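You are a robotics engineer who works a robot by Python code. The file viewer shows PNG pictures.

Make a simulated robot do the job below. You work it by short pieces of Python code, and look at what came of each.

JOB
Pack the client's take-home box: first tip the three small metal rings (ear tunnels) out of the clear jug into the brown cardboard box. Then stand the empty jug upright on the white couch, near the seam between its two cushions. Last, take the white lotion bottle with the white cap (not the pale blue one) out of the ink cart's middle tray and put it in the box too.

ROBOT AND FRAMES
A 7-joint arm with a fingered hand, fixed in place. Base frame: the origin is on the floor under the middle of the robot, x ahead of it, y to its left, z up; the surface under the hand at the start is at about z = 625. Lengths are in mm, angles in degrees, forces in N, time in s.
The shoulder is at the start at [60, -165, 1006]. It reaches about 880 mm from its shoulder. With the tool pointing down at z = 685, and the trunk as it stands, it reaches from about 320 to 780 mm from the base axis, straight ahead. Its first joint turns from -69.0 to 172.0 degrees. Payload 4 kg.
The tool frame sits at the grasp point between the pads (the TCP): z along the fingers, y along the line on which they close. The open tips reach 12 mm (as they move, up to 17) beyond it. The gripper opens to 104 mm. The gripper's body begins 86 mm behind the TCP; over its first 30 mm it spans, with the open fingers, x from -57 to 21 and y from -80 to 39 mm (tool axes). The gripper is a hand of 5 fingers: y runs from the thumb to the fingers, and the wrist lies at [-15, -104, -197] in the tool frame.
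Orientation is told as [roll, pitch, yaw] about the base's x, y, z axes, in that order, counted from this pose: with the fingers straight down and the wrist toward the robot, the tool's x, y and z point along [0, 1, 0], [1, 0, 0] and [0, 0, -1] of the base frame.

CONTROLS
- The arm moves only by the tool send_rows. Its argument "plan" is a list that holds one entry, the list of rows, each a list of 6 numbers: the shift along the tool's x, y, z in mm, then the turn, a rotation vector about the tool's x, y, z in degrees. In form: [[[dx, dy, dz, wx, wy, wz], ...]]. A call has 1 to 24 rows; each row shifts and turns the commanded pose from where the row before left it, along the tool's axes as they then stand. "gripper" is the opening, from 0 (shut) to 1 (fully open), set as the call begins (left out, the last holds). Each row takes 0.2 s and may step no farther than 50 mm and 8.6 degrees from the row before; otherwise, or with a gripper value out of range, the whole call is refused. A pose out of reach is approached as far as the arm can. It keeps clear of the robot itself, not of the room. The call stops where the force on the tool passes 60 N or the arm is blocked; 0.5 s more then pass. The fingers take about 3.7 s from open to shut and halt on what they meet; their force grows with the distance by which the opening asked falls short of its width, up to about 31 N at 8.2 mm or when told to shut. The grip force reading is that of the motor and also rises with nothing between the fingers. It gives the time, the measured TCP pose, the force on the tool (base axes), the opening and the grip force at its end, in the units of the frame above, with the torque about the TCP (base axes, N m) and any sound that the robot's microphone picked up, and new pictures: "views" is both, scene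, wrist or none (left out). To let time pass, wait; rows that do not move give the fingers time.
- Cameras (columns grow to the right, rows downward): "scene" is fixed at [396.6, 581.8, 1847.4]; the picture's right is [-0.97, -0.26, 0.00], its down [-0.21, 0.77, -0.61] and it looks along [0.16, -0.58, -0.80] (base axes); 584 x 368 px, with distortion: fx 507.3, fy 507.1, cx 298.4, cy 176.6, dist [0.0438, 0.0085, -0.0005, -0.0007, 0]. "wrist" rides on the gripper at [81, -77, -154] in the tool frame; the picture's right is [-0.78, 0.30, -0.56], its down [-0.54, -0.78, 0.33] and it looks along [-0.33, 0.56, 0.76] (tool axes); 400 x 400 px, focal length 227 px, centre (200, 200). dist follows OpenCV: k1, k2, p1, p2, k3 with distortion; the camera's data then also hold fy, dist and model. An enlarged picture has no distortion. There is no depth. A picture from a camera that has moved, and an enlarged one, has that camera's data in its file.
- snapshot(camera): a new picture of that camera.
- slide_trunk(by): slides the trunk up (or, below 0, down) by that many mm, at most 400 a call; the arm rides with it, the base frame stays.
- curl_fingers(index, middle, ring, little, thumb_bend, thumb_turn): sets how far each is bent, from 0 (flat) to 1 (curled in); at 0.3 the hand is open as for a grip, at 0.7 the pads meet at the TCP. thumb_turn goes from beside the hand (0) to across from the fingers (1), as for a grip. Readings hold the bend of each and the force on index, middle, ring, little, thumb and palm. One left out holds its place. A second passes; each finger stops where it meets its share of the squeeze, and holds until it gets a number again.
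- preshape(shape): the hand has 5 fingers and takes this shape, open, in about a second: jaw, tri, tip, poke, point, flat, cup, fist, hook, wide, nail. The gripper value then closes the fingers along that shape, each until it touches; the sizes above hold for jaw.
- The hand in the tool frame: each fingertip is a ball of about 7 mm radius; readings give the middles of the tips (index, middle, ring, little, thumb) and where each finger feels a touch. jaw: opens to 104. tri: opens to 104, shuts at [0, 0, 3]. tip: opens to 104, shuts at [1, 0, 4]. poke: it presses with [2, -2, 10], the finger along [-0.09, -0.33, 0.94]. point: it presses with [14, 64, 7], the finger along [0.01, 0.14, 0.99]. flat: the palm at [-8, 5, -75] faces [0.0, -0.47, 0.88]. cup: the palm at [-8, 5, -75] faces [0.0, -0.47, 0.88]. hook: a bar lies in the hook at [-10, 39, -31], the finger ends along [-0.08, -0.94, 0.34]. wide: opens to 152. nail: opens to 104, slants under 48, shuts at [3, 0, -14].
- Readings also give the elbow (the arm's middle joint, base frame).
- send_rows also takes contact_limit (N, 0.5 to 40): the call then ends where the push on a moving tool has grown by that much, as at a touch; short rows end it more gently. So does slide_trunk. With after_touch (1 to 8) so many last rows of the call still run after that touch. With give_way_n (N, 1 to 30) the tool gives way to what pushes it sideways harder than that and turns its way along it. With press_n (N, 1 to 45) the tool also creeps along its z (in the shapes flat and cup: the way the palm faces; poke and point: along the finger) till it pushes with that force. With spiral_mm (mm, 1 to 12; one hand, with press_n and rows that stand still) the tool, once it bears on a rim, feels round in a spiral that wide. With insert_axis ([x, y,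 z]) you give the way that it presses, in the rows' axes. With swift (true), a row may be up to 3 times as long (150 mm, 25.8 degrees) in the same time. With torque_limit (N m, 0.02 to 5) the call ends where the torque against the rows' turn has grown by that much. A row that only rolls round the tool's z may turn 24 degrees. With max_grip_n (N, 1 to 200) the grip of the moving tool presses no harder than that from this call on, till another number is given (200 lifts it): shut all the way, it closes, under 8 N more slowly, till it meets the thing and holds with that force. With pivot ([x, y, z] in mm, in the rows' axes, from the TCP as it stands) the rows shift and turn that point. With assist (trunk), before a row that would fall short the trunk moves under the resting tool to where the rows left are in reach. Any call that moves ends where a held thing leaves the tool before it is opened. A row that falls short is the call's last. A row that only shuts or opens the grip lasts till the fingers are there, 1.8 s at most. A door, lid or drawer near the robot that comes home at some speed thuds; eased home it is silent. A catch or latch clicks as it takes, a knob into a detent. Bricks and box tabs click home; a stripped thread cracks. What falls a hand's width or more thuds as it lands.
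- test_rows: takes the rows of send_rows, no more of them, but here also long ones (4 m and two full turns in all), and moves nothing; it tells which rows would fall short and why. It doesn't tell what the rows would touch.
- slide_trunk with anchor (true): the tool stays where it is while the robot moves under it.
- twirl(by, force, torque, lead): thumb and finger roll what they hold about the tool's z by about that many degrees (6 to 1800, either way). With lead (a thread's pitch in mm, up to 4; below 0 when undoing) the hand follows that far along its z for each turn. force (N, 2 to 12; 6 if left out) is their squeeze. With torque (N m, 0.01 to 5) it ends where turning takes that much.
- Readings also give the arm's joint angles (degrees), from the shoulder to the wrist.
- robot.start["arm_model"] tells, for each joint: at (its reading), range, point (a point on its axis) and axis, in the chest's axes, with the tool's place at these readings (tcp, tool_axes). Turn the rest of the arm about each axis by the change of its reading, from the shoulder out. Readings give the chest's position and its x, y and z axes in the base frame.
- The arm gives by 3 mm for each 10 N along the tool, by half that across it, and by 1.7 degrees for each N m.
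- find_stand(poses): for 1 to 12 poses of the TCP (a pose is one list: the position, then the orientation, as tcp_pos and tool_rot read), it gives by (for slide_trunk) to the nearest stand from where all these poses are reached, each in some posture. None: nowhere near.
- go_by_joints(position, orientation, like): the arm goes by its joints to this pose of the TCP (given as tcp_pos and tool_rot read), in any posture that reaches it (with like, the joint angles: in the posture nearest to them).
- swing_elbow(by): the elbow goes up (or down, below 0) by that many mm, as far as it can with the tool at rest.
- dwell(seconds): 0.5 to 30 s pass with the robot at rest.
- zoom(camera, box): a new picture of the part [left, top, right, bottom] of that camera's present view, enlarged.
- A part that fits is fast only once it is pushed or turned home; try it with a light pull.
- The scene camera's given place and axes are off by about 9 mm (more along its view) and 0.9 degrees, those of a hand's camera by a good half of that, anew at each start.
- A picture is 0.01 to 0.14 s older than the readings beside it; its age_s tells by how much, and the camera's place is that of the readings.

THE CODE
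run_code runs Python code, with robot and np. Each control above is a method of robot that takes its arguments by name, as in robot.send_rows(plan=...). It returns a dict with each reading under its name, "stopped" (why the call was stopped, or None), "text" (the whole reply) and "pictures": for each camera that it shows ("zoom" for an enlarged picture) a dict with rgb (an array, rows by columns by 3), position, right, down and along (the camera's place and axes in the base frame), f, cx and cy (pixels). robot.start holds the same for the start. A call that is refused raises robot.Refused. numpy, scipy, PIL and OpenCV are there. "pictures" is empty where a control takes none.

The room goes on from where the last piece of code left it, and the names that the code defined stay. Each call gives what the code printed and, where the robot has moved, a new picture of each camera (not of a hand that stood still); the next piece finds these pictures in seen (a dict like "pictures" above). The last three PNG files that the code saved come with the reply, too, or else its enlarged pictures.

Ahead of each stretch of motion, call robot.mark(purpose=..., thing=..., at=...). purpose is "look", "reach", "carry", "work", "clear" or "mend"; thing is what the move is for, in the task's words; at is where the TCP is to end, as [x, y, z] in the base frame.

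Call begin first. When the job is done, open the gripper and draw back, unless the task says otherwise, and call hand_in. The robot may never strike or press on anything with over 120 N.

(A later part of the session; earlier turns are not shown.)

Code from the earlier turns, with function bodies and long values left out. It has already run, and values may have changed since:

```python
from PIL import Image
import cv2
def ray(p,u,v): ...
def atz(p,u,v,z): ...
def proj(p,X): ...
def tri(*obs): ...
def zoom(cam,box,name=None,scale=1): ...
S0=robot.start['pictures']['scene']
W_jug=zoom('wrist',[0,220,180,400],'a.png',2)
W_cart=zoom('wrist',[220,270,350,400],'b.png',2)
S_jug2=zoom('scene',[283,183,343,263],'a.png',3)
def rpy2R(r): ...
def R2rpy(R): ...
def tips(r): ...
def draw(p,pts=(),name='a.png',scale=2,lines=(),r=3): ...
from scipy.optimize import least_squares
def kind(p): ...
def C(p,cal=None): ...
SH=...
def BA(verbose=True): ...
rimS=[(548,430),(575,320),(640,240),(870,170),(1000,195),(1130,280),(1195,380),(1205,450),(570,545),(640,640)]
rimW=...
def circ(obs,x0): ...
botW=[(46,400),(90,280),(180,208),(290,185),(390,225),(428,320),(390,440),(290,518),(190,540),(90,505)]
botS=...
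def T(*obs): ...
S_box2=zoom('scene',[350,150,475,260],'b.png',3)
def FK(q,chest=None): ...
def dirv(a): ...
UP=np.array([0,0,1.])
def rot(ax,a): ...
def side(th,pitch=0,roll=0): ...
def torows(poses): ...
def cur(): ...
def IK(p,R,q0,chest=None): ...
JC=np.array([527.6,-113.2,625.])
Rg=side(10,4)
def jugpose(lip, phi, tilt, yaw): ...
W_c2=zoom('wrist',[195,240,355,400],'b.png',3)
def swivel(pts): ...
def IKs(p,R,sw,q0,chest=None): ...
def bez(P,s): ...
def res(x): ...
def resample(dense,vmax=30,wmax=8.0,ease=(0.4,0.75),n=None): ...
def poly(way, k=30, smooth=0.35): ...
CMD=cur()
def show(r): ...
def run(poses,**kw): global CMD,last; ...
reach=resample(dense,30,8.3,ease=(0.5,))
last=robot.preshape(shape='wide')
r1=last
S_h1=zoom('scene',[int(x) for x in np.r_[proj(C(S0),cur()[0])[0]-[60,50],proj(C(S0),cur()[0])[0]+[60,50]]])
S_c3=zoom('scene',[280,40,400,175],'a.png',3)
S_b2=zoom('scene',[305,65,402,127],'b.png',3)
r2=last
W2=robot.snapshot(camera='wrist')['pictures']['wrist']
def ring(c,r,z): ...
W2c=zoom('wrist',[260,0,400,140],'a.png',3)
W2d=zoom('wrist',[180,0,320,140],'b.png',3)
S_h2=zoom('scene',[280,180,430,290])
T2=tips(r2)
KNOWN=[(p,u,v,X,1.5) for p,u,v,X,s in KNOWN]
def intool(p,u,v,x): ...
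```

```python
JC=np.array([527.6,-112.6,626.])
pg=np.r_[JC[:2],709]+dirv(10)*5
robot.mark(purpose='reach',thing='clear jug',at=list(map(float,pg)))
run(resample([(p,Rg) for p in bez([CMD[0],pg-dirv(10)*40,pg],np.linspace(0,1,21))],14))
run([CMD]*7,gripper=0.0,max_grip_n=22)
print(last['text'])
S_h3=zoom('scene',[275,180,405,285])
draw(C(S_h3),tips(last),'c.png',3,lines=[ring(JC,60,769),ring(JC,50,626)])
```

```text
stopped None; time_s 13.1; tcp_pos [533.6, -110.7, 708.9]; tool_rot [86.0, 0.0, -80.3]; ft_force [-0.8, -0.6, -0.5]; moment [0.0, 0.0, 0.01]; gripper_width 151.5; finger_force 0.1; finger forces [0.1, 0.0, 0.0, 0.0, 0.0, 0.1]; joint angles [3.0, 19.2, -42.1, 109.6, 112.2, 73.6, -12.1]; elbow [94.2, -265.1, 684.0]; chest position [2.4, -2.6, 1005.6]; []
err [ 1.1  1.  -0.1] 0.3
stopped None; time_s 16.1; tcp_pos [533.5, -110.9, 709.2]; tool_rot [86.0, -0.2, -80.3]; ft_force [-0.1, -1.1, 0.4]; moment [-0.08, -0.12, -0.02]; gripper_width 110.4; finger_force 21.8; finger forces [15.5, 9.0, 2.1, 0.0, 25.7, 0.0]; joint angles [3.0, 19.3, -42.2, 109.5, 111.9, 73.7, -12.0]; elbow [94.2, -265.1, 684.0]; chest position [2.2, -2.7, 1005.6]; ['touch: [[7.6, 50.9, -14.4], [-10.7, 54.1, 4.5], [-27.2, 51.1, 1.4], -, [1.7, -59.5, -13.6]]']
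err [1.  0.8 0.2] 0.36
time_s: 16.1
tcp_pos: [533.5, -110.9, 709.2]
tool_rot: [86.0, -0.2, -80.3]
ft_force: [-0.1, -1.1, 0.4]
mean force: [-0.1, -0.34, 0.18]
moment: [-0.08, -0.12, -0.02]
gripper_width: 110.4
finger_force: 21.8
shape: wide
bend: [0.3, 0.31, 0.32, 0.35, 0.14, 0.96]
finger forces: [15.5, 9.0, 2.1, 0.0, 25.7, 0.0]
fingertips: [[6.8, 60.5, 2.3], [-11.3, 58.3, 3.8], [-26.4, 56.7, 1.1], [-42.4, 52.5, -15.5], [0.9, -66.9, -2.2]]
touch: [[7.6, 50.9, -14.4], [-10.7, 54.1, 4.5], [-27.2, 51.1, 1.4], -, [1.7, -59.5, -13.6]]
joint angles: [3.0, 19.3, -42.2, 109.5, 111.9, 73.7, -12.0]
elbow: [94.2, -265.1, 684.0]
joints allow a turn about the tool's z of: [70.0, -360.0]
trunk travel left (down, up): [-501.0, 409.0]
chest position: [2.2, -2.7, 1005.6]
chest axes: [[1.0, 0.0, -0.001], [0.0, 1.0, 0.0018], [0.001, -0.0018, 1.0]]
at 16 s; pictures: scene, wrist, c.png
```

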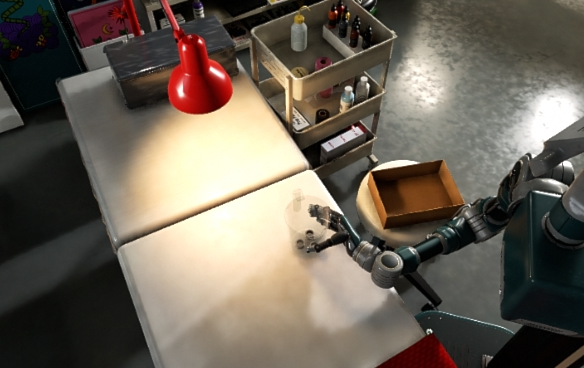

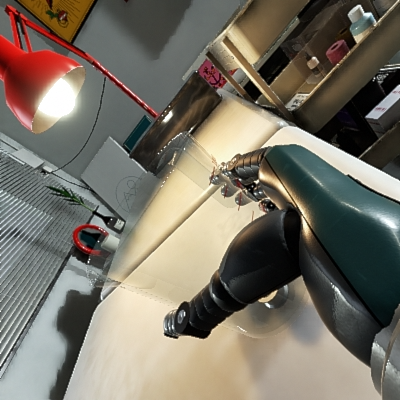

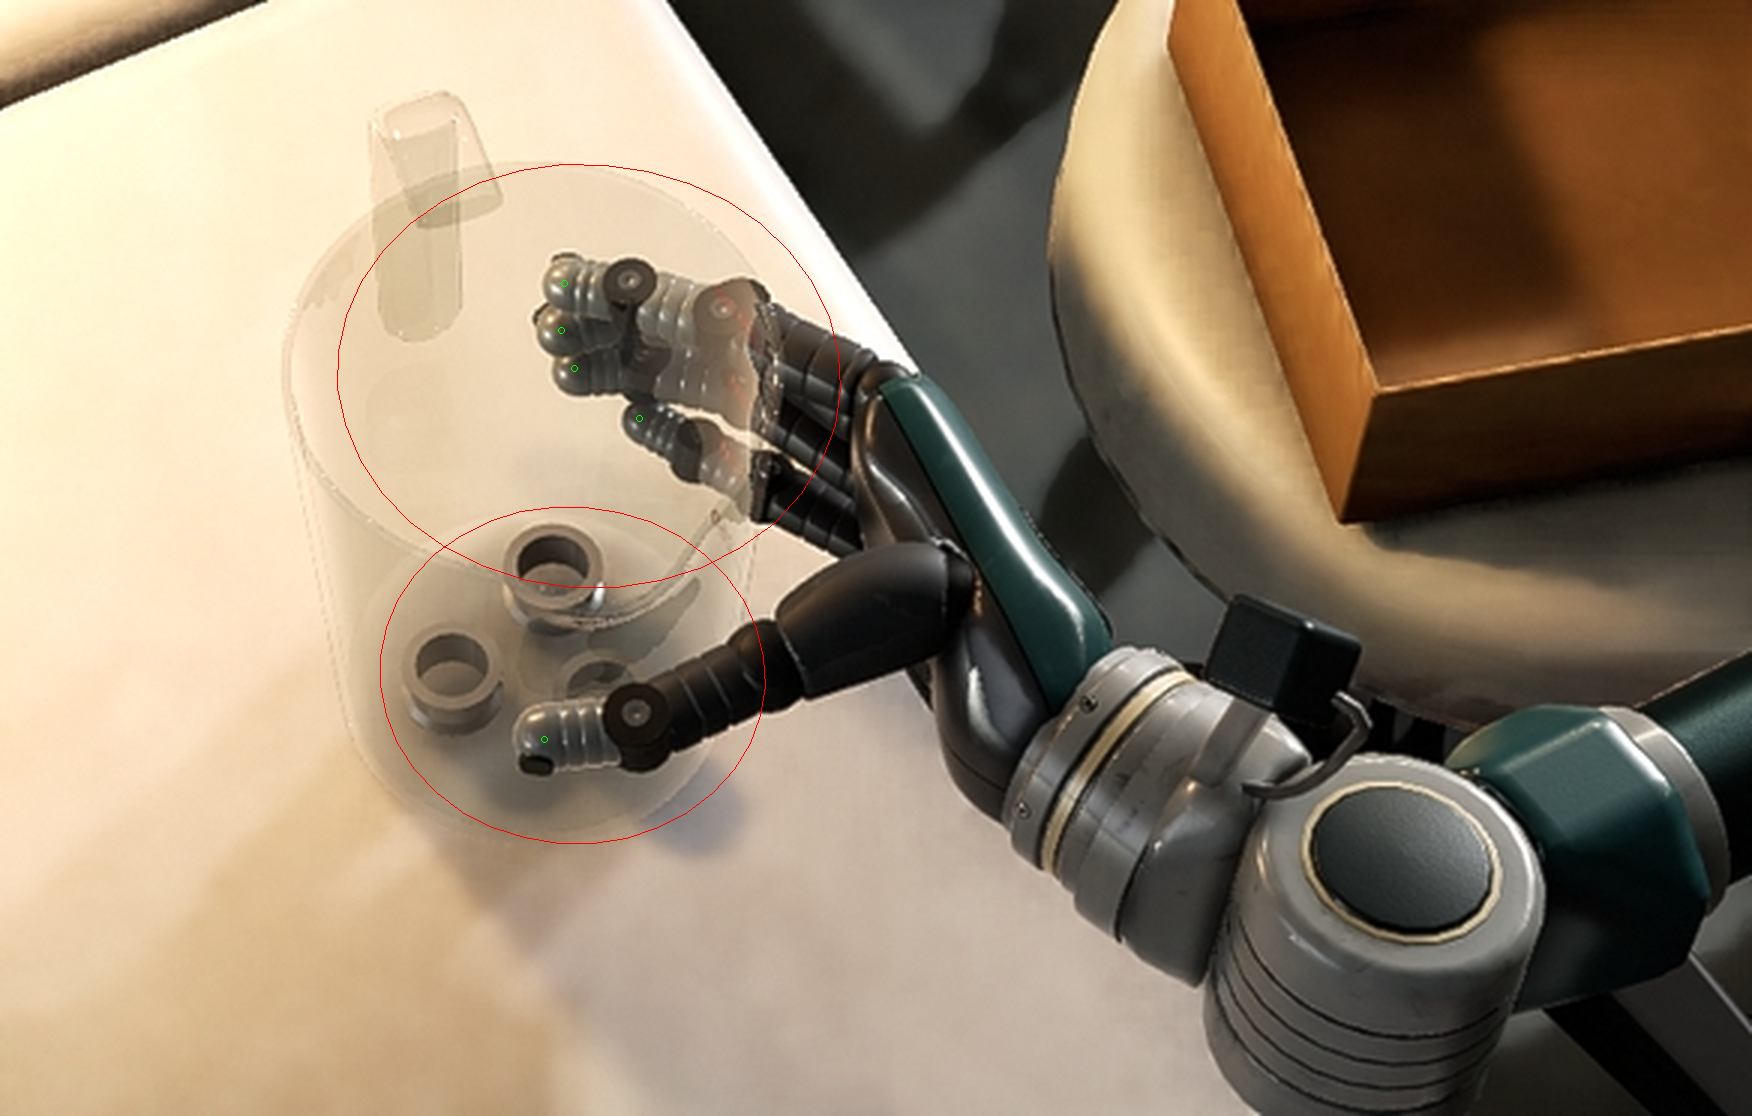

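```python
Wa=zoom('wrist',[70,120,310,360]);Sa=zoom('scene',[275,182,360,262])
last=robot.dwell(seconds=2);show(last)
Wb=zoom('wrist',[70,120,310,360],'a.png',3);Sb=zoom('scene',[275,182,360,262],'b.png',3)
def g(p): return cv2.cvtColor(p['rgb'],cv2.COLOR_RGB2GRAY).astype(np.float32)
print(cv2.phaseCorrelate(g(Wa)[200:320,10:130].copy(),g(Wb)[200:320,10:130].copy()),cv2.phaseCorrelate(g(Sa)[10:130,190:300].copy(),g(Sb)[10:130,190:300].copy()))
Image.fromarray(np.clip(128+4*(g(Wa)-g(Wb)),0,255).astype(np.uint8)).resize((800,800)).save('c.png')
```

```text
stopped None; time_s 18.1; tcp_pos [533.9, -110.5, 709.2]; tool_rot [86.0, -0.3, -79.8]; ft_force [0.8, -1.0, -0.9]; moment [-0.04, -0.05, -0.01]; gripper_width 110.9; finger_force 22.7; finger forces [15.7, 9.8, 3.3, 0.0, 29.0, 0.1]; joint angles [3.0, 19.5, -42.2, 109.6, 112.2, 73.3, -12.1]; elbow [92.8, -264.4, 682.7]; chest position [2.6, -2.7, 1005.6]; ['touch: [[7.8, 51.4, -15.0], [-11.0, 53.1, 5.0], [-26.6, 50.9, 2.1], -, [2.1, -60.1, -13.8]]']
((1.1696924420729786, -3.2118063332576625), 0.6440908527374267) ((-1.662172655580548, 1.2605825095247098), 0.9600509193208483)
at 18 s; pictures: scene, wrist, a.png, b.png, c.png
```

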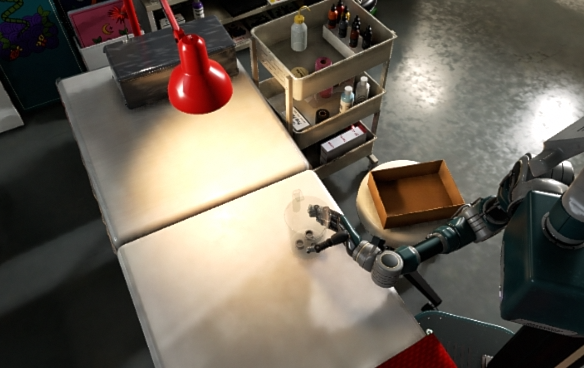

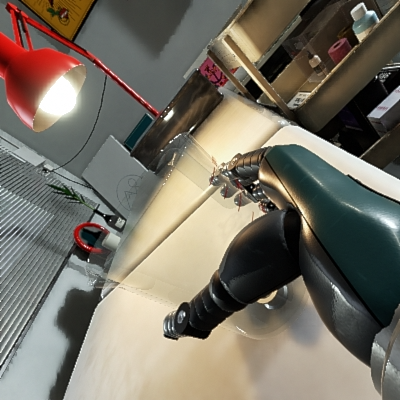

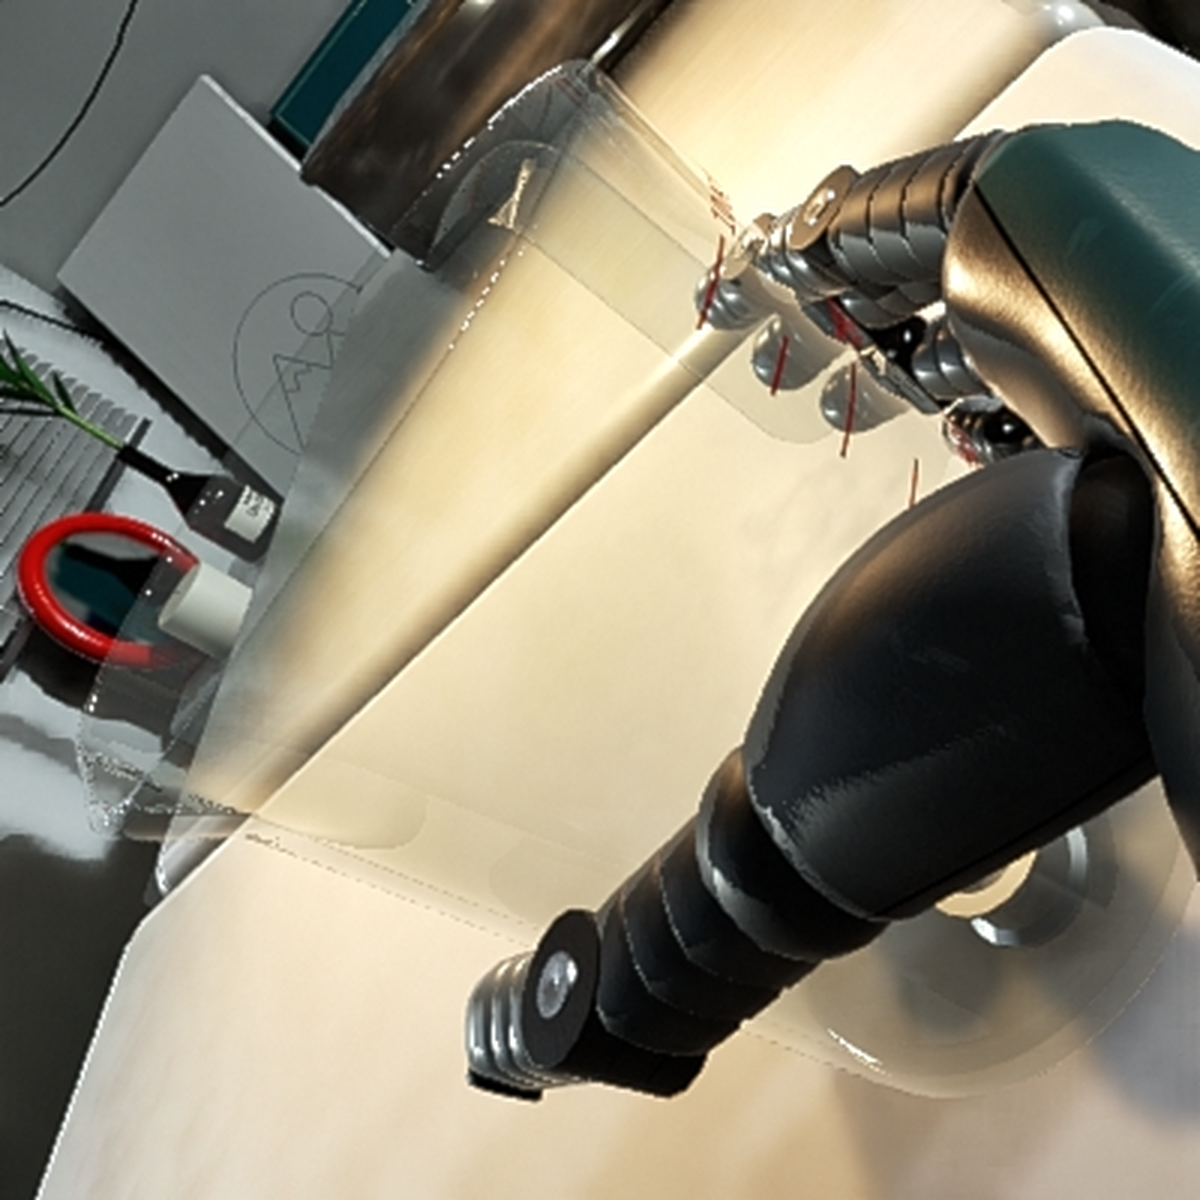

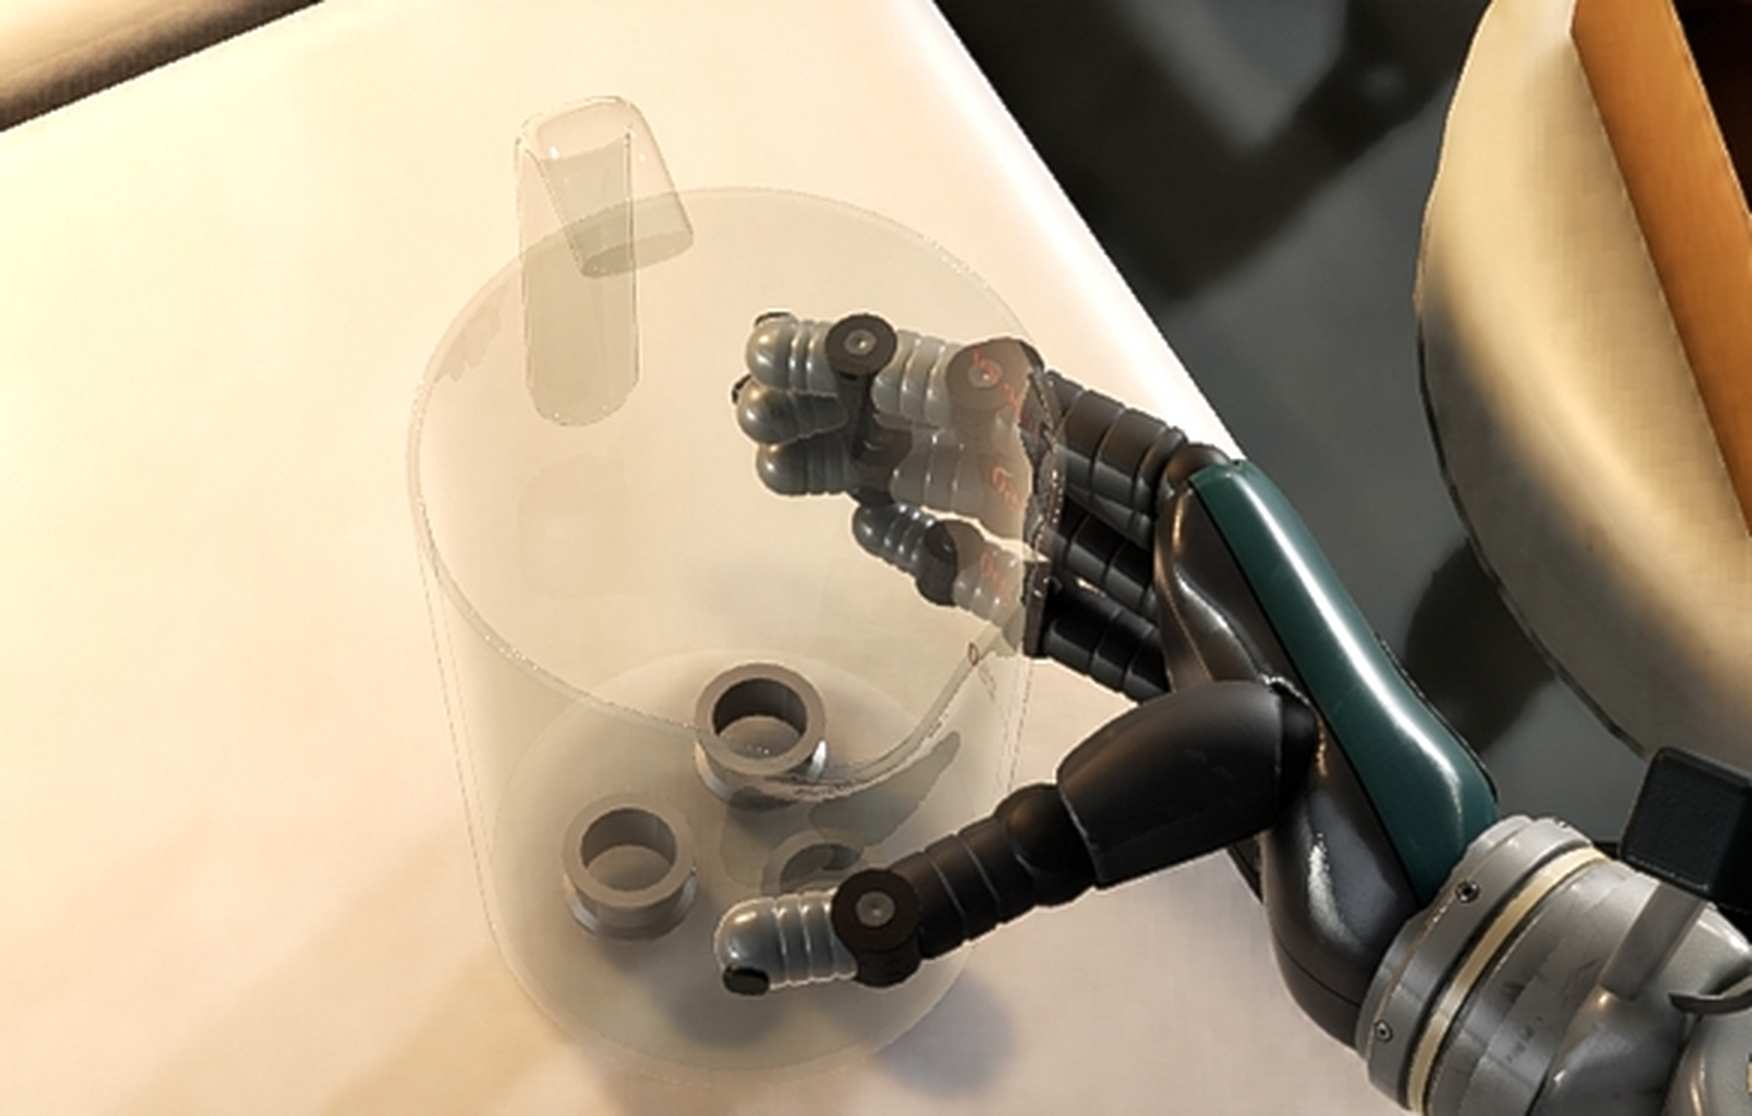

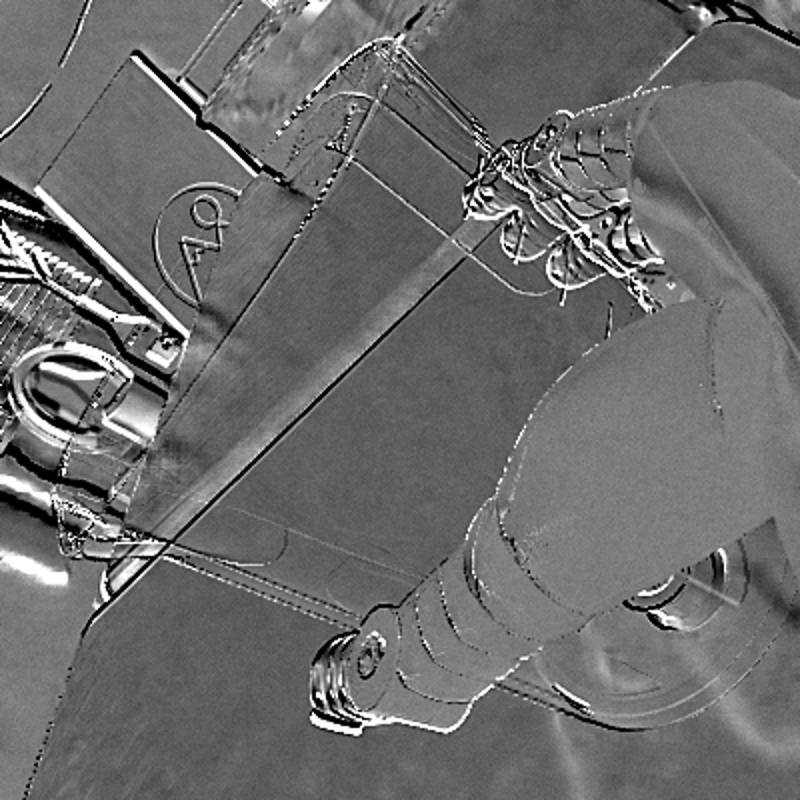

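```python
robot.mark(purpose='carry',thing='clear jug with the rings',at=[240,-450,690])
pl=pg+np.array([-6,-6,48])
run(resample([(p,Rg) for p in bez([pg,pg+[0,0,30],pl],np.linspace(0,1,21))],13))
print(last['fingertips'])
Wc=zoom('wrist',[70,120,310,360],'a.png',3);Sc=zoom('scene',[275,175,360,255],'b.png',3)
r3=last
Image.fromarray(np.clip(128+4*(g(Wc)-g(Wb)),0,255).astype(np.uint8)).resize((800,800)).save('c.png')
```

```text
stopped None; time_s 19.7; tcp_pos [524.8, -117.4, 757.6]; tool_rot [85.9, -0.2, -79.8]; ft_force [-0.1, 0.7, -1.8]; moment [0.01, 0.02, 0.03]; gripper_width 110.9; finger_force 22.3; finger forces [15.3, 9.8, 3.3, 0.0, 29.2, 0.1]; joint angles [3.7, 21.1, -41.2, 118.4, 116.5, 76.2, -20.1]; elbow [96.1, -273.5, 684.2]; chest position [1.9, -1.2, 1005.5]; ['touch: [[8.3, 51.0, -15.4], [-11.1, 52.8, 4.8], [-27.0, 50.9, 2.1], -, [2.0, -59.8, -14.1]]']
err [-1.7  0.3  0.6] 0.3
[[6.4, 59.2, 2.0], [-10.3, 57.1, 3.5], [-27.4, 55.4, 0.8], [-42.4, 52.5, -15.5], [0.9, -66.9, -2.2]]
at 20 s; pictures: scene, wrist, a.png, b.png, c.png
```

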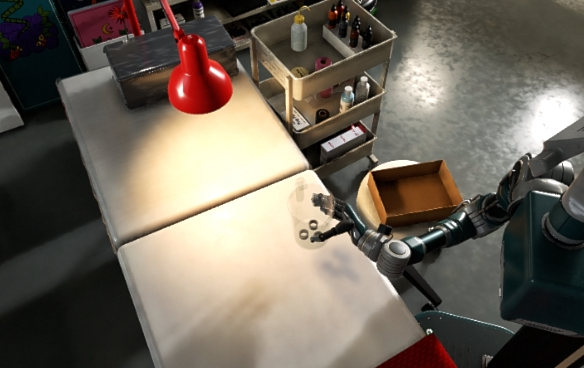

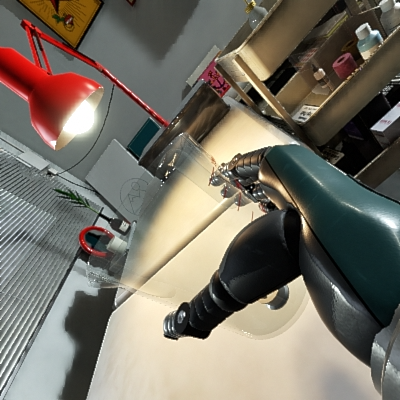

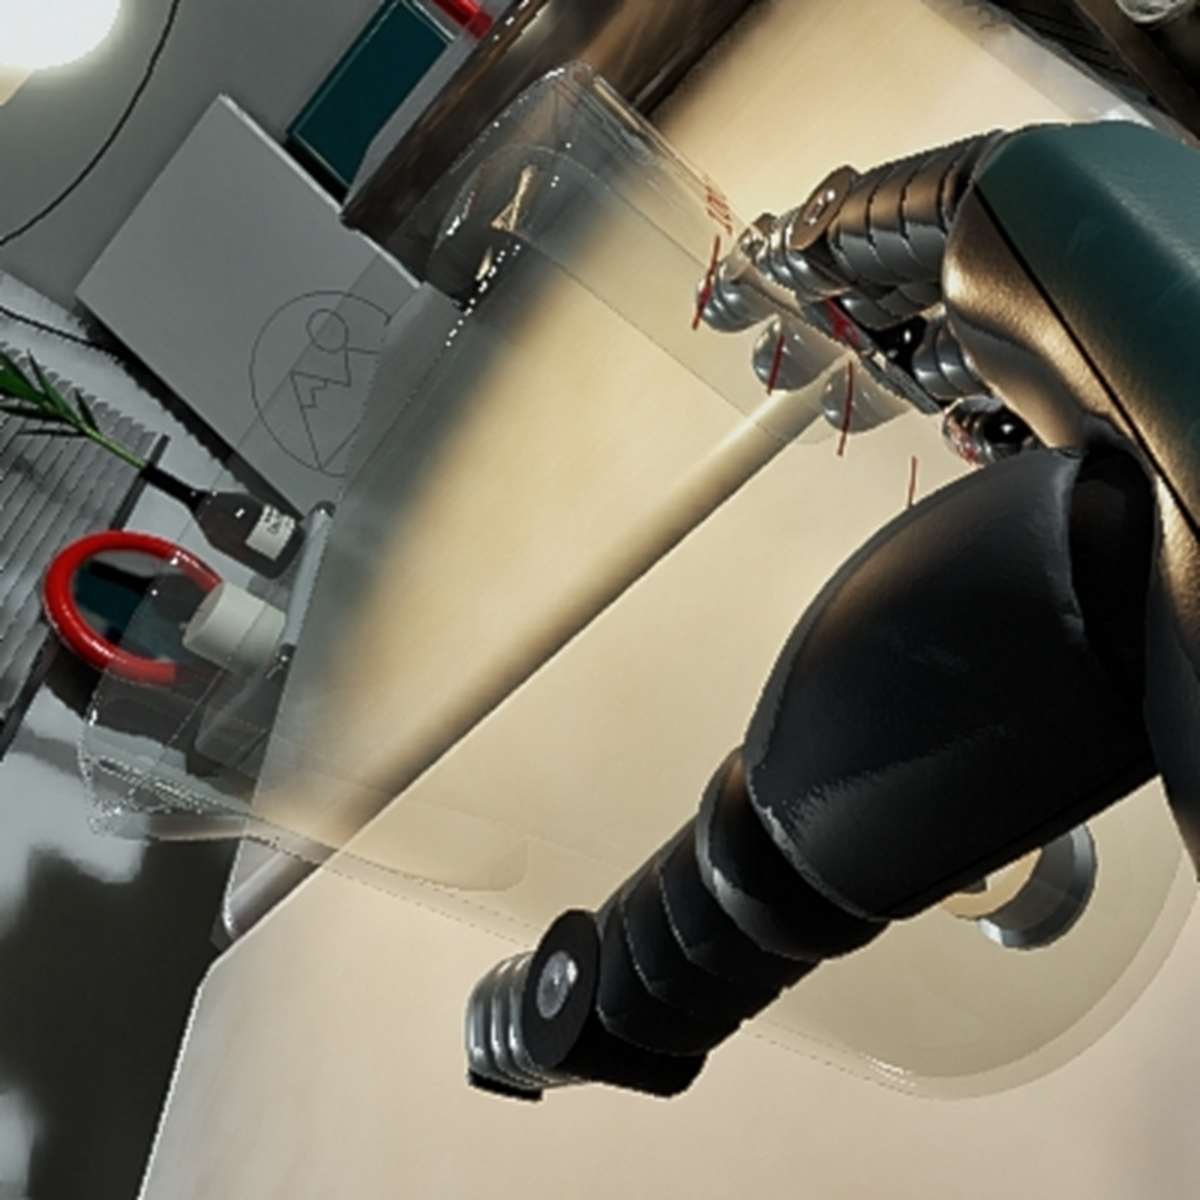

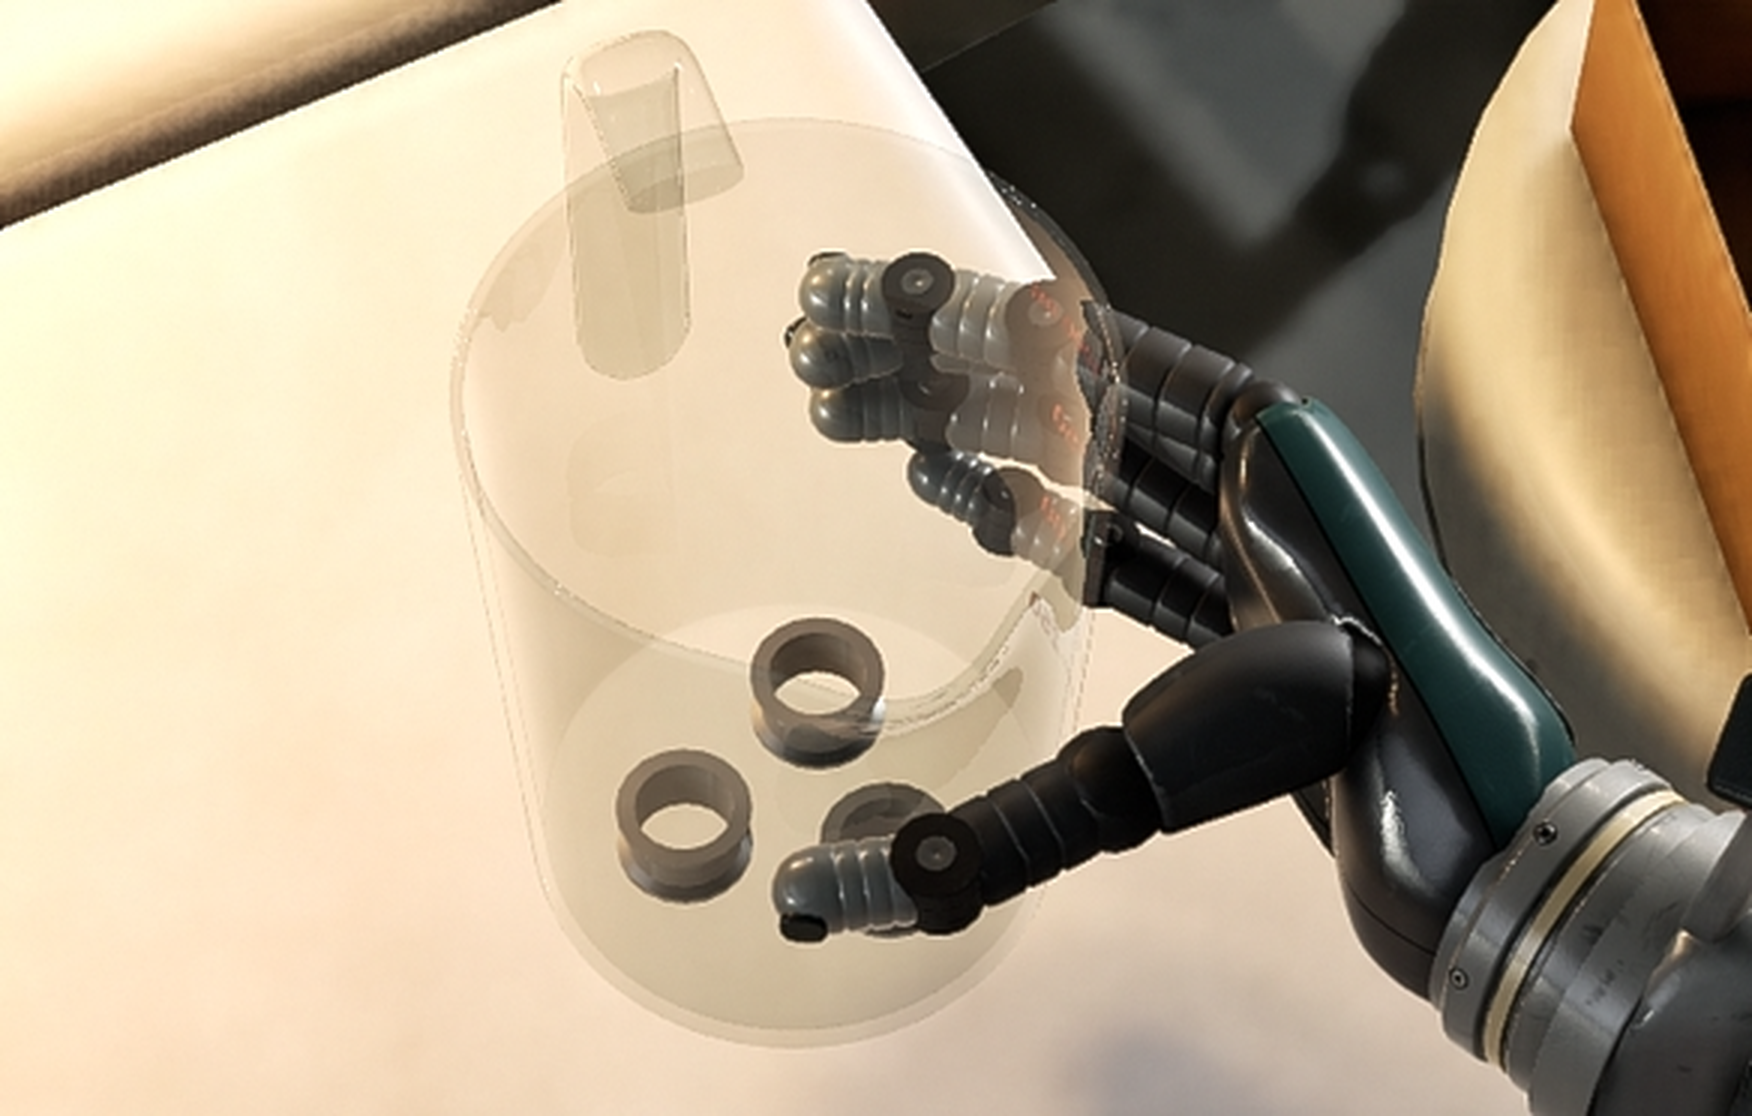

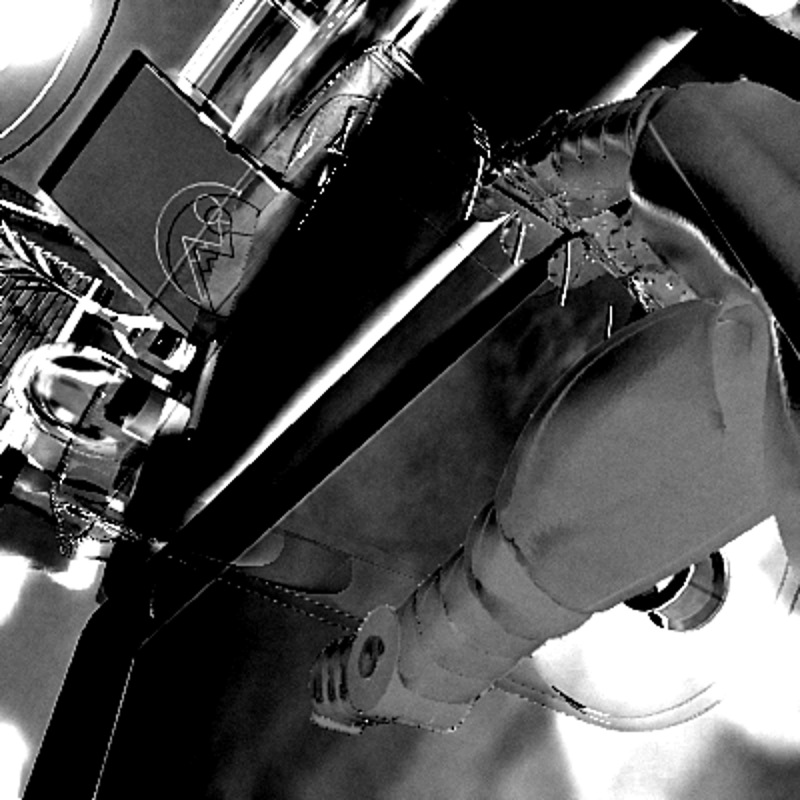

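```python
def fitjug(rim,bot,c0,a0):
    a0=np.array(a0,float);e1=np.cross(a0,[1,0.1,0]);e1/=np.linalg.norm(e1);e2=np.cross(a0,e1)
    th=np.linspace(0,2*np.pi,2000)
    def ax(x):
        a=a0+e1*x[3]/100+e2*x[4]/100;return a/np.linalg.norm(a)
    rs=[[ray(C(p),u,v) for p,u,v in o] for o in (rim,bot)]
    def res(x):
        a=ax(x);u=np.cross(a,e2);u/=np.linalg.norm(u);v=np.cross(a,u);r=[]
        for rr,h,rad in ((rs[0],143,60),(rs[1],4,48.5)):
            Pp=x[:3]+a*h+rad*(np.outer(np.cos(th),u)+np.outer(np.sin(th),v))
            for o,d in rr: r.append(np.linalg.norm(np.cross(Pp-o,d),axis=1).min())
        return r
    s=least_squares(res,np.r_[c0,0,0],diff_step=None);return s.x[:3],ax(s.x),s.fun
rim=[(Sc,u/3,v/3) for u,v in [(450,390),(480,280),(560,188),(780,117),(900,132),(1010,185),(1100,290),(1127,400),(480,510),(560,595)]]+[(Wc,u/3,v/3) for u,v in [(578,62),(500,108),(445,175),(160,570),(95,700),(455,330),(520,235)]]
bot=[(Sc,u/3,v/3) for u,v in [(545,810),(580,710),(680,630),(790,603),(600,945),(700,1012),(810,1030),(940,990)]]+[(Wc,u/3,v/3) for u,v in [(960,1088),(1050,1055),(1130,970),(1175,870),(1172,800)]]
jb,ja,f=fitjug(rim,bot,[524,-119,678],[0.07,0.02,1]);print(jb,ja,f)
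t,R=cur();JB=R.T@(jb-t);JA=R.T@ja;print('in tool',JB,JA, np.degrees(np.arccos(ja[2])))
def frame_up(a,R):  # least turn that makes axis a upright
    k=np.cross(a,UP);return rot(k,np.degrees(np.arcsin(np.linalg.norm(k))))@R
Rup=frame_up(Rg@JA,Rg)   # tool orientation with the jug upright at yaw 0
def jugpose(lip,phi,tilt,yaw):
    Ry=rot(UP,yaw)@Rup;l=Ry.T@(dirv(phi)*60+[0,0,143])+JB
    Rr=rot(dirv(phi+90),tilt)@Ry
    return np.array(lip)-Rr@l,Rr
JP=np.array([JB+Rup.T@(dirv(a)*(51+9.5*h/143)+[0,0,h]) for a in range(0,360,15) for h in np.linspace(0,143,12)]+[JB+Rup.T@(dirv(-54)*96+[0,0,h]) for h in (35,80,135)]+[JB+Rup.T@(dirv(126)*74+[0,0,143])])
HS=np.array([[1,-67,-2,10],[1,-62,-24,12],[0,-42,-55,15],[0,-25,-85,20],[83,-85,-168,28],[60,-110,-175,15],[-15,-104,-197,68],[-15,-66,-146,42],[6,60,2,9],[6,55,-38,11],[-43,52,-16,9],[10,25,-78,15],[-45,20,-85,15]],float)
BOXC=np.array([atz(C(S_box2),u/3,v/3,568) for u,v in [(450,213),(1187,98),(1406,543),(622,680)]]);print(BOXC,BOXC.mean(0))
BC=BOXC.mean(0)
from scipy.spatial import cKDTree
def seg(a,b,n=60): return np.linspace(a,b,n)
BW=np.vstack([seg(BOXC[i]-[0,0,dz],BOXC[i-1]-[0,0,dz]) for i in range(4) for dz in range(0,70,6)]+[seg(a-[0,0,68],b-[0,0,68]) for a,b in zip(seg(BOXC[0],BOXC[3],40),seg(BOXC[1],BOXC[2],40))])
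ce=[atz(C(S0),*uv,620) for uv in [(316,171),(425,335)]];print(ce)
CW=np.vstack([seg(ce[0]+dirv(41)*k+[0,0,6],ce[1]+dirv(41)*k+[0,0,6],100) for k in range(0,300,6)]+[seg(ce[0]-[0,0,k],ce[1]-[0,0,k],100) for k in range(0,100,6)])
tb,tc=cKDTree(BW),cKDTree(CW)
def clear(p,R):
    J=p+JP@R.T;H=p+HS[:,:3]@R.T
    hb=tb.query(H)[0]-HS[:,3];hc=tc.query(H)[0]-HS[:,3]
    return [int(x) for x in (tb.query(J)[0].min(),hb.min(),hb.argmin(),tc.query(J)[0].min(),hc.min(),hc.argmin())]
for phi,yaw in [(35,-15),(40,-15),(30,-15),(40,-8)]:
    L=lambda s,z: np.r_[(BC+dirv(phi)*s)[:2],z]
    way=[CMD,jugpose([430,-275,790],phi,12,yaw*0.6),jugpose(L(40,670),phi,55,yaw),jugpose(L(-5,600),phi,82,yaw),jugpose(L(-18,570),phi,100,yaw),jugpose(L(-20,548),phi,115,yaw),jugpose(L(-20,542),phi,135,yaw)]
    print(phi,yaw,robot.test_rows(plan=[torows(way)])['text'].split('\n')[0])
    for p,R in way: print('  ',p.round(),clear(p,R))
```

```text
[ 527.52 -111.92  676.23] [ 0.05 -0.02  1.  ] [0.26 0.13 0.25 0.09 0.22 0.6  1.   0.41 0.09 0.48 1.02 1.31 0.41 0.12 0.79 0.15 0.79 0.07 0.27 0.73 0.47 0.59 0.31 0.04 0.51 0.24 0.59 0.49 0.33
 1.88]
in tool [-80.89  -5.2    9.45] [ 1.    0.03 -0.03] 2.766131482381672
[[ 415.96 -451.22  568.  ]
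 [ 194.79 -559.88  568.  ]
 [ 115.31 -401.97  568.  ]
 [ 336.41 -291.45  568.  ]] [ 265.62 -426.13  568.  ]
[array([ 576.1 , -365.83,  620.  ]), array([196.97,  60.96, 620.  ])]
35 -15 every row is in reach
   [ 527. -118.  757.] [238, 215, 12, 47, 61, 6]
   [ 365. -319.  744.] [92, 138, 12, 90, 129, 0]
   [ 224. -453.  690.] [47, 85, 0, 235, 283, 0]
   [ 202. -468.  658.] [23, 56, 0, 274, 248, 4]
   [ 209. -463.  647.] [27, 46, 0, 270, 207, 4]
   [ 225. -452.  635.] [25, 43, 0, 242, 167, 4]
   [ 251. -433.  633.] [16, 45, 0, 206, 130, 4]
40 -15 every row is in reach
   [ 527. -118.  757.] [238, 215, 12, 47, 61, 6]
   [ 368. -324.  744.] [91, 138, 12, 91, 128, 0]
   [ 226. -455.  690.] [46, 84, 0, 235, 285, 0]
   [ 206. -472.  658.] [23, 52, 0, 276, 255, 4]
   [ 212. -467.  647.] [27, 40, 0, 274, 219, 4]
   [ 227. -455.  635.] [25, 42, 0, 243, 187, 4]
   [ 251. -434.  633.] [19, 45, 1, 207, 155, 4]
30 -15 every row is in reach
   [ 527. -118.  757.] [238, 215, 12, 47, 61, 6]
   [ 361. -314.  744.] [93, 138, 12, 89, 129, 0]
   [ 222. -449.  690.] [48, 87, 0, 235, 280, 0]
   [ 199. -463.  658.] [22, 54, 0, 269, 245, 4]
   [ 207. -458.  647.] [26, 45, 0, 265, 197, 4]
   [ 224. -448.  635.] [28, 39, 0, 240, 152, 4]
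   [ 251. -433.  633.] [17, 42, 0, 206, 107, 4]
40 -8 every row is in reach
   [ 527. -118.  757.] [238, 215, 12, 47, 61, 6]
   [ 369. -324.  744.] [91, 138, 10, 91, 131, 0]
   [ 227. -456.  690.] [47, 87, 0, 236, 289, 0]
   [ 206. -473.  658.] [23, 55, 0, 276, 266, 4]
   [ 213. -468.  647.] [27, 45, 0, 274, 222, 4]
   [ 228. -455.  635.] [27, 46, 0, 243, 181, 4]
   [ 252. -435.  633.] [16, 48, 0, 206, 140, 4]
at 20 s; pictures: scene, wrist
```

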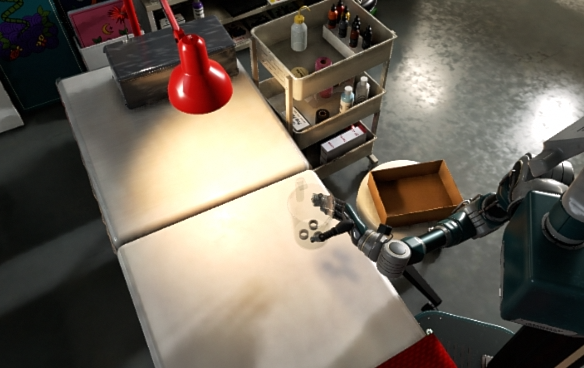

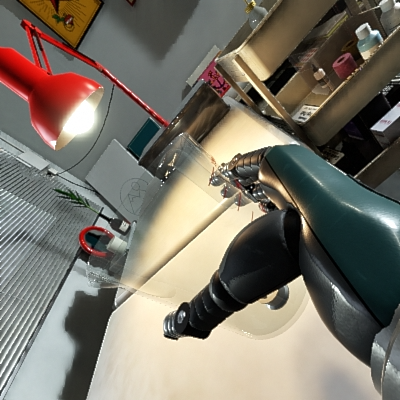

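```python
phi,yaw=37,-15
L=lambda s,z: np.r_[(BC+dirv(phi)*s)[:2],z]
way=[CMD,jugpose([440,-265,805],phi,10,yaw*0.5),jugpose(L(35,672),phi,55,yaw)]
path=resample(poly(way,smooth=0.5),28,4.5,ease=(0.3,0.6,0.85));print(len(path),np.array([clear(*x) for x in path]).min(0))
robot.mark(purpose='carry',thing='clear jug with the rings',at=list(map(float,way[-1][0])))
run(path)
r4=last
W4=zoom('wrist',[0,0,400,400]);S4=zoom('scene',[345,115,495,245])
def bl(): return [list(BOXC)+[BOXC[0]],list(BOXC-[0,0,68])+[BOXC[0]-[0,0,68]]]
def jl():
    t,R=cur();return [[t+R@(JB+Rup.T@(dirv(a)*r+[0,0,h])) for a in range(0,361,10)] for r,h in ((60,143),(50,0))]
draw(C(W4),(),'a.png',3,lines=bl()+jl());draw(C(S4),tips(last),'b.png',3,lines=jl())
```

```text
22 [45 87  0 39 61  0]
stopped None; time_s 24.4; tcp_pos [219.7, -455.8, 694.8]; tool_rot [40.9, -34.6, -78.9]; ft_force [0.4, 1.1, -1.8]; moment [0.03, 0.01, 0.02]; gripper_width 111.5; finger_force 22.2; finger forces [17.6, 8.9, 2.2, 0.0, 30.4, 0.1]; joint angles [-61.0, 96.5, -34.3, 133.0, 137.2, 115.4, 11.4]; elbow [89.7, -503.0, 1007.4]; chest position [-0.5, -3.0, 1010.3]; ['touch: [[7.5, 50.7, -14.1], [-10.6, 52.6, 5.1], [-26.7, 50.2, 1.3], -, [1.0, -61.1, -13.2]]']
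err [-1.2  0.9  3.1] 0.29
at 24 s; pictures: scene, wrist, a.png, b.png
```

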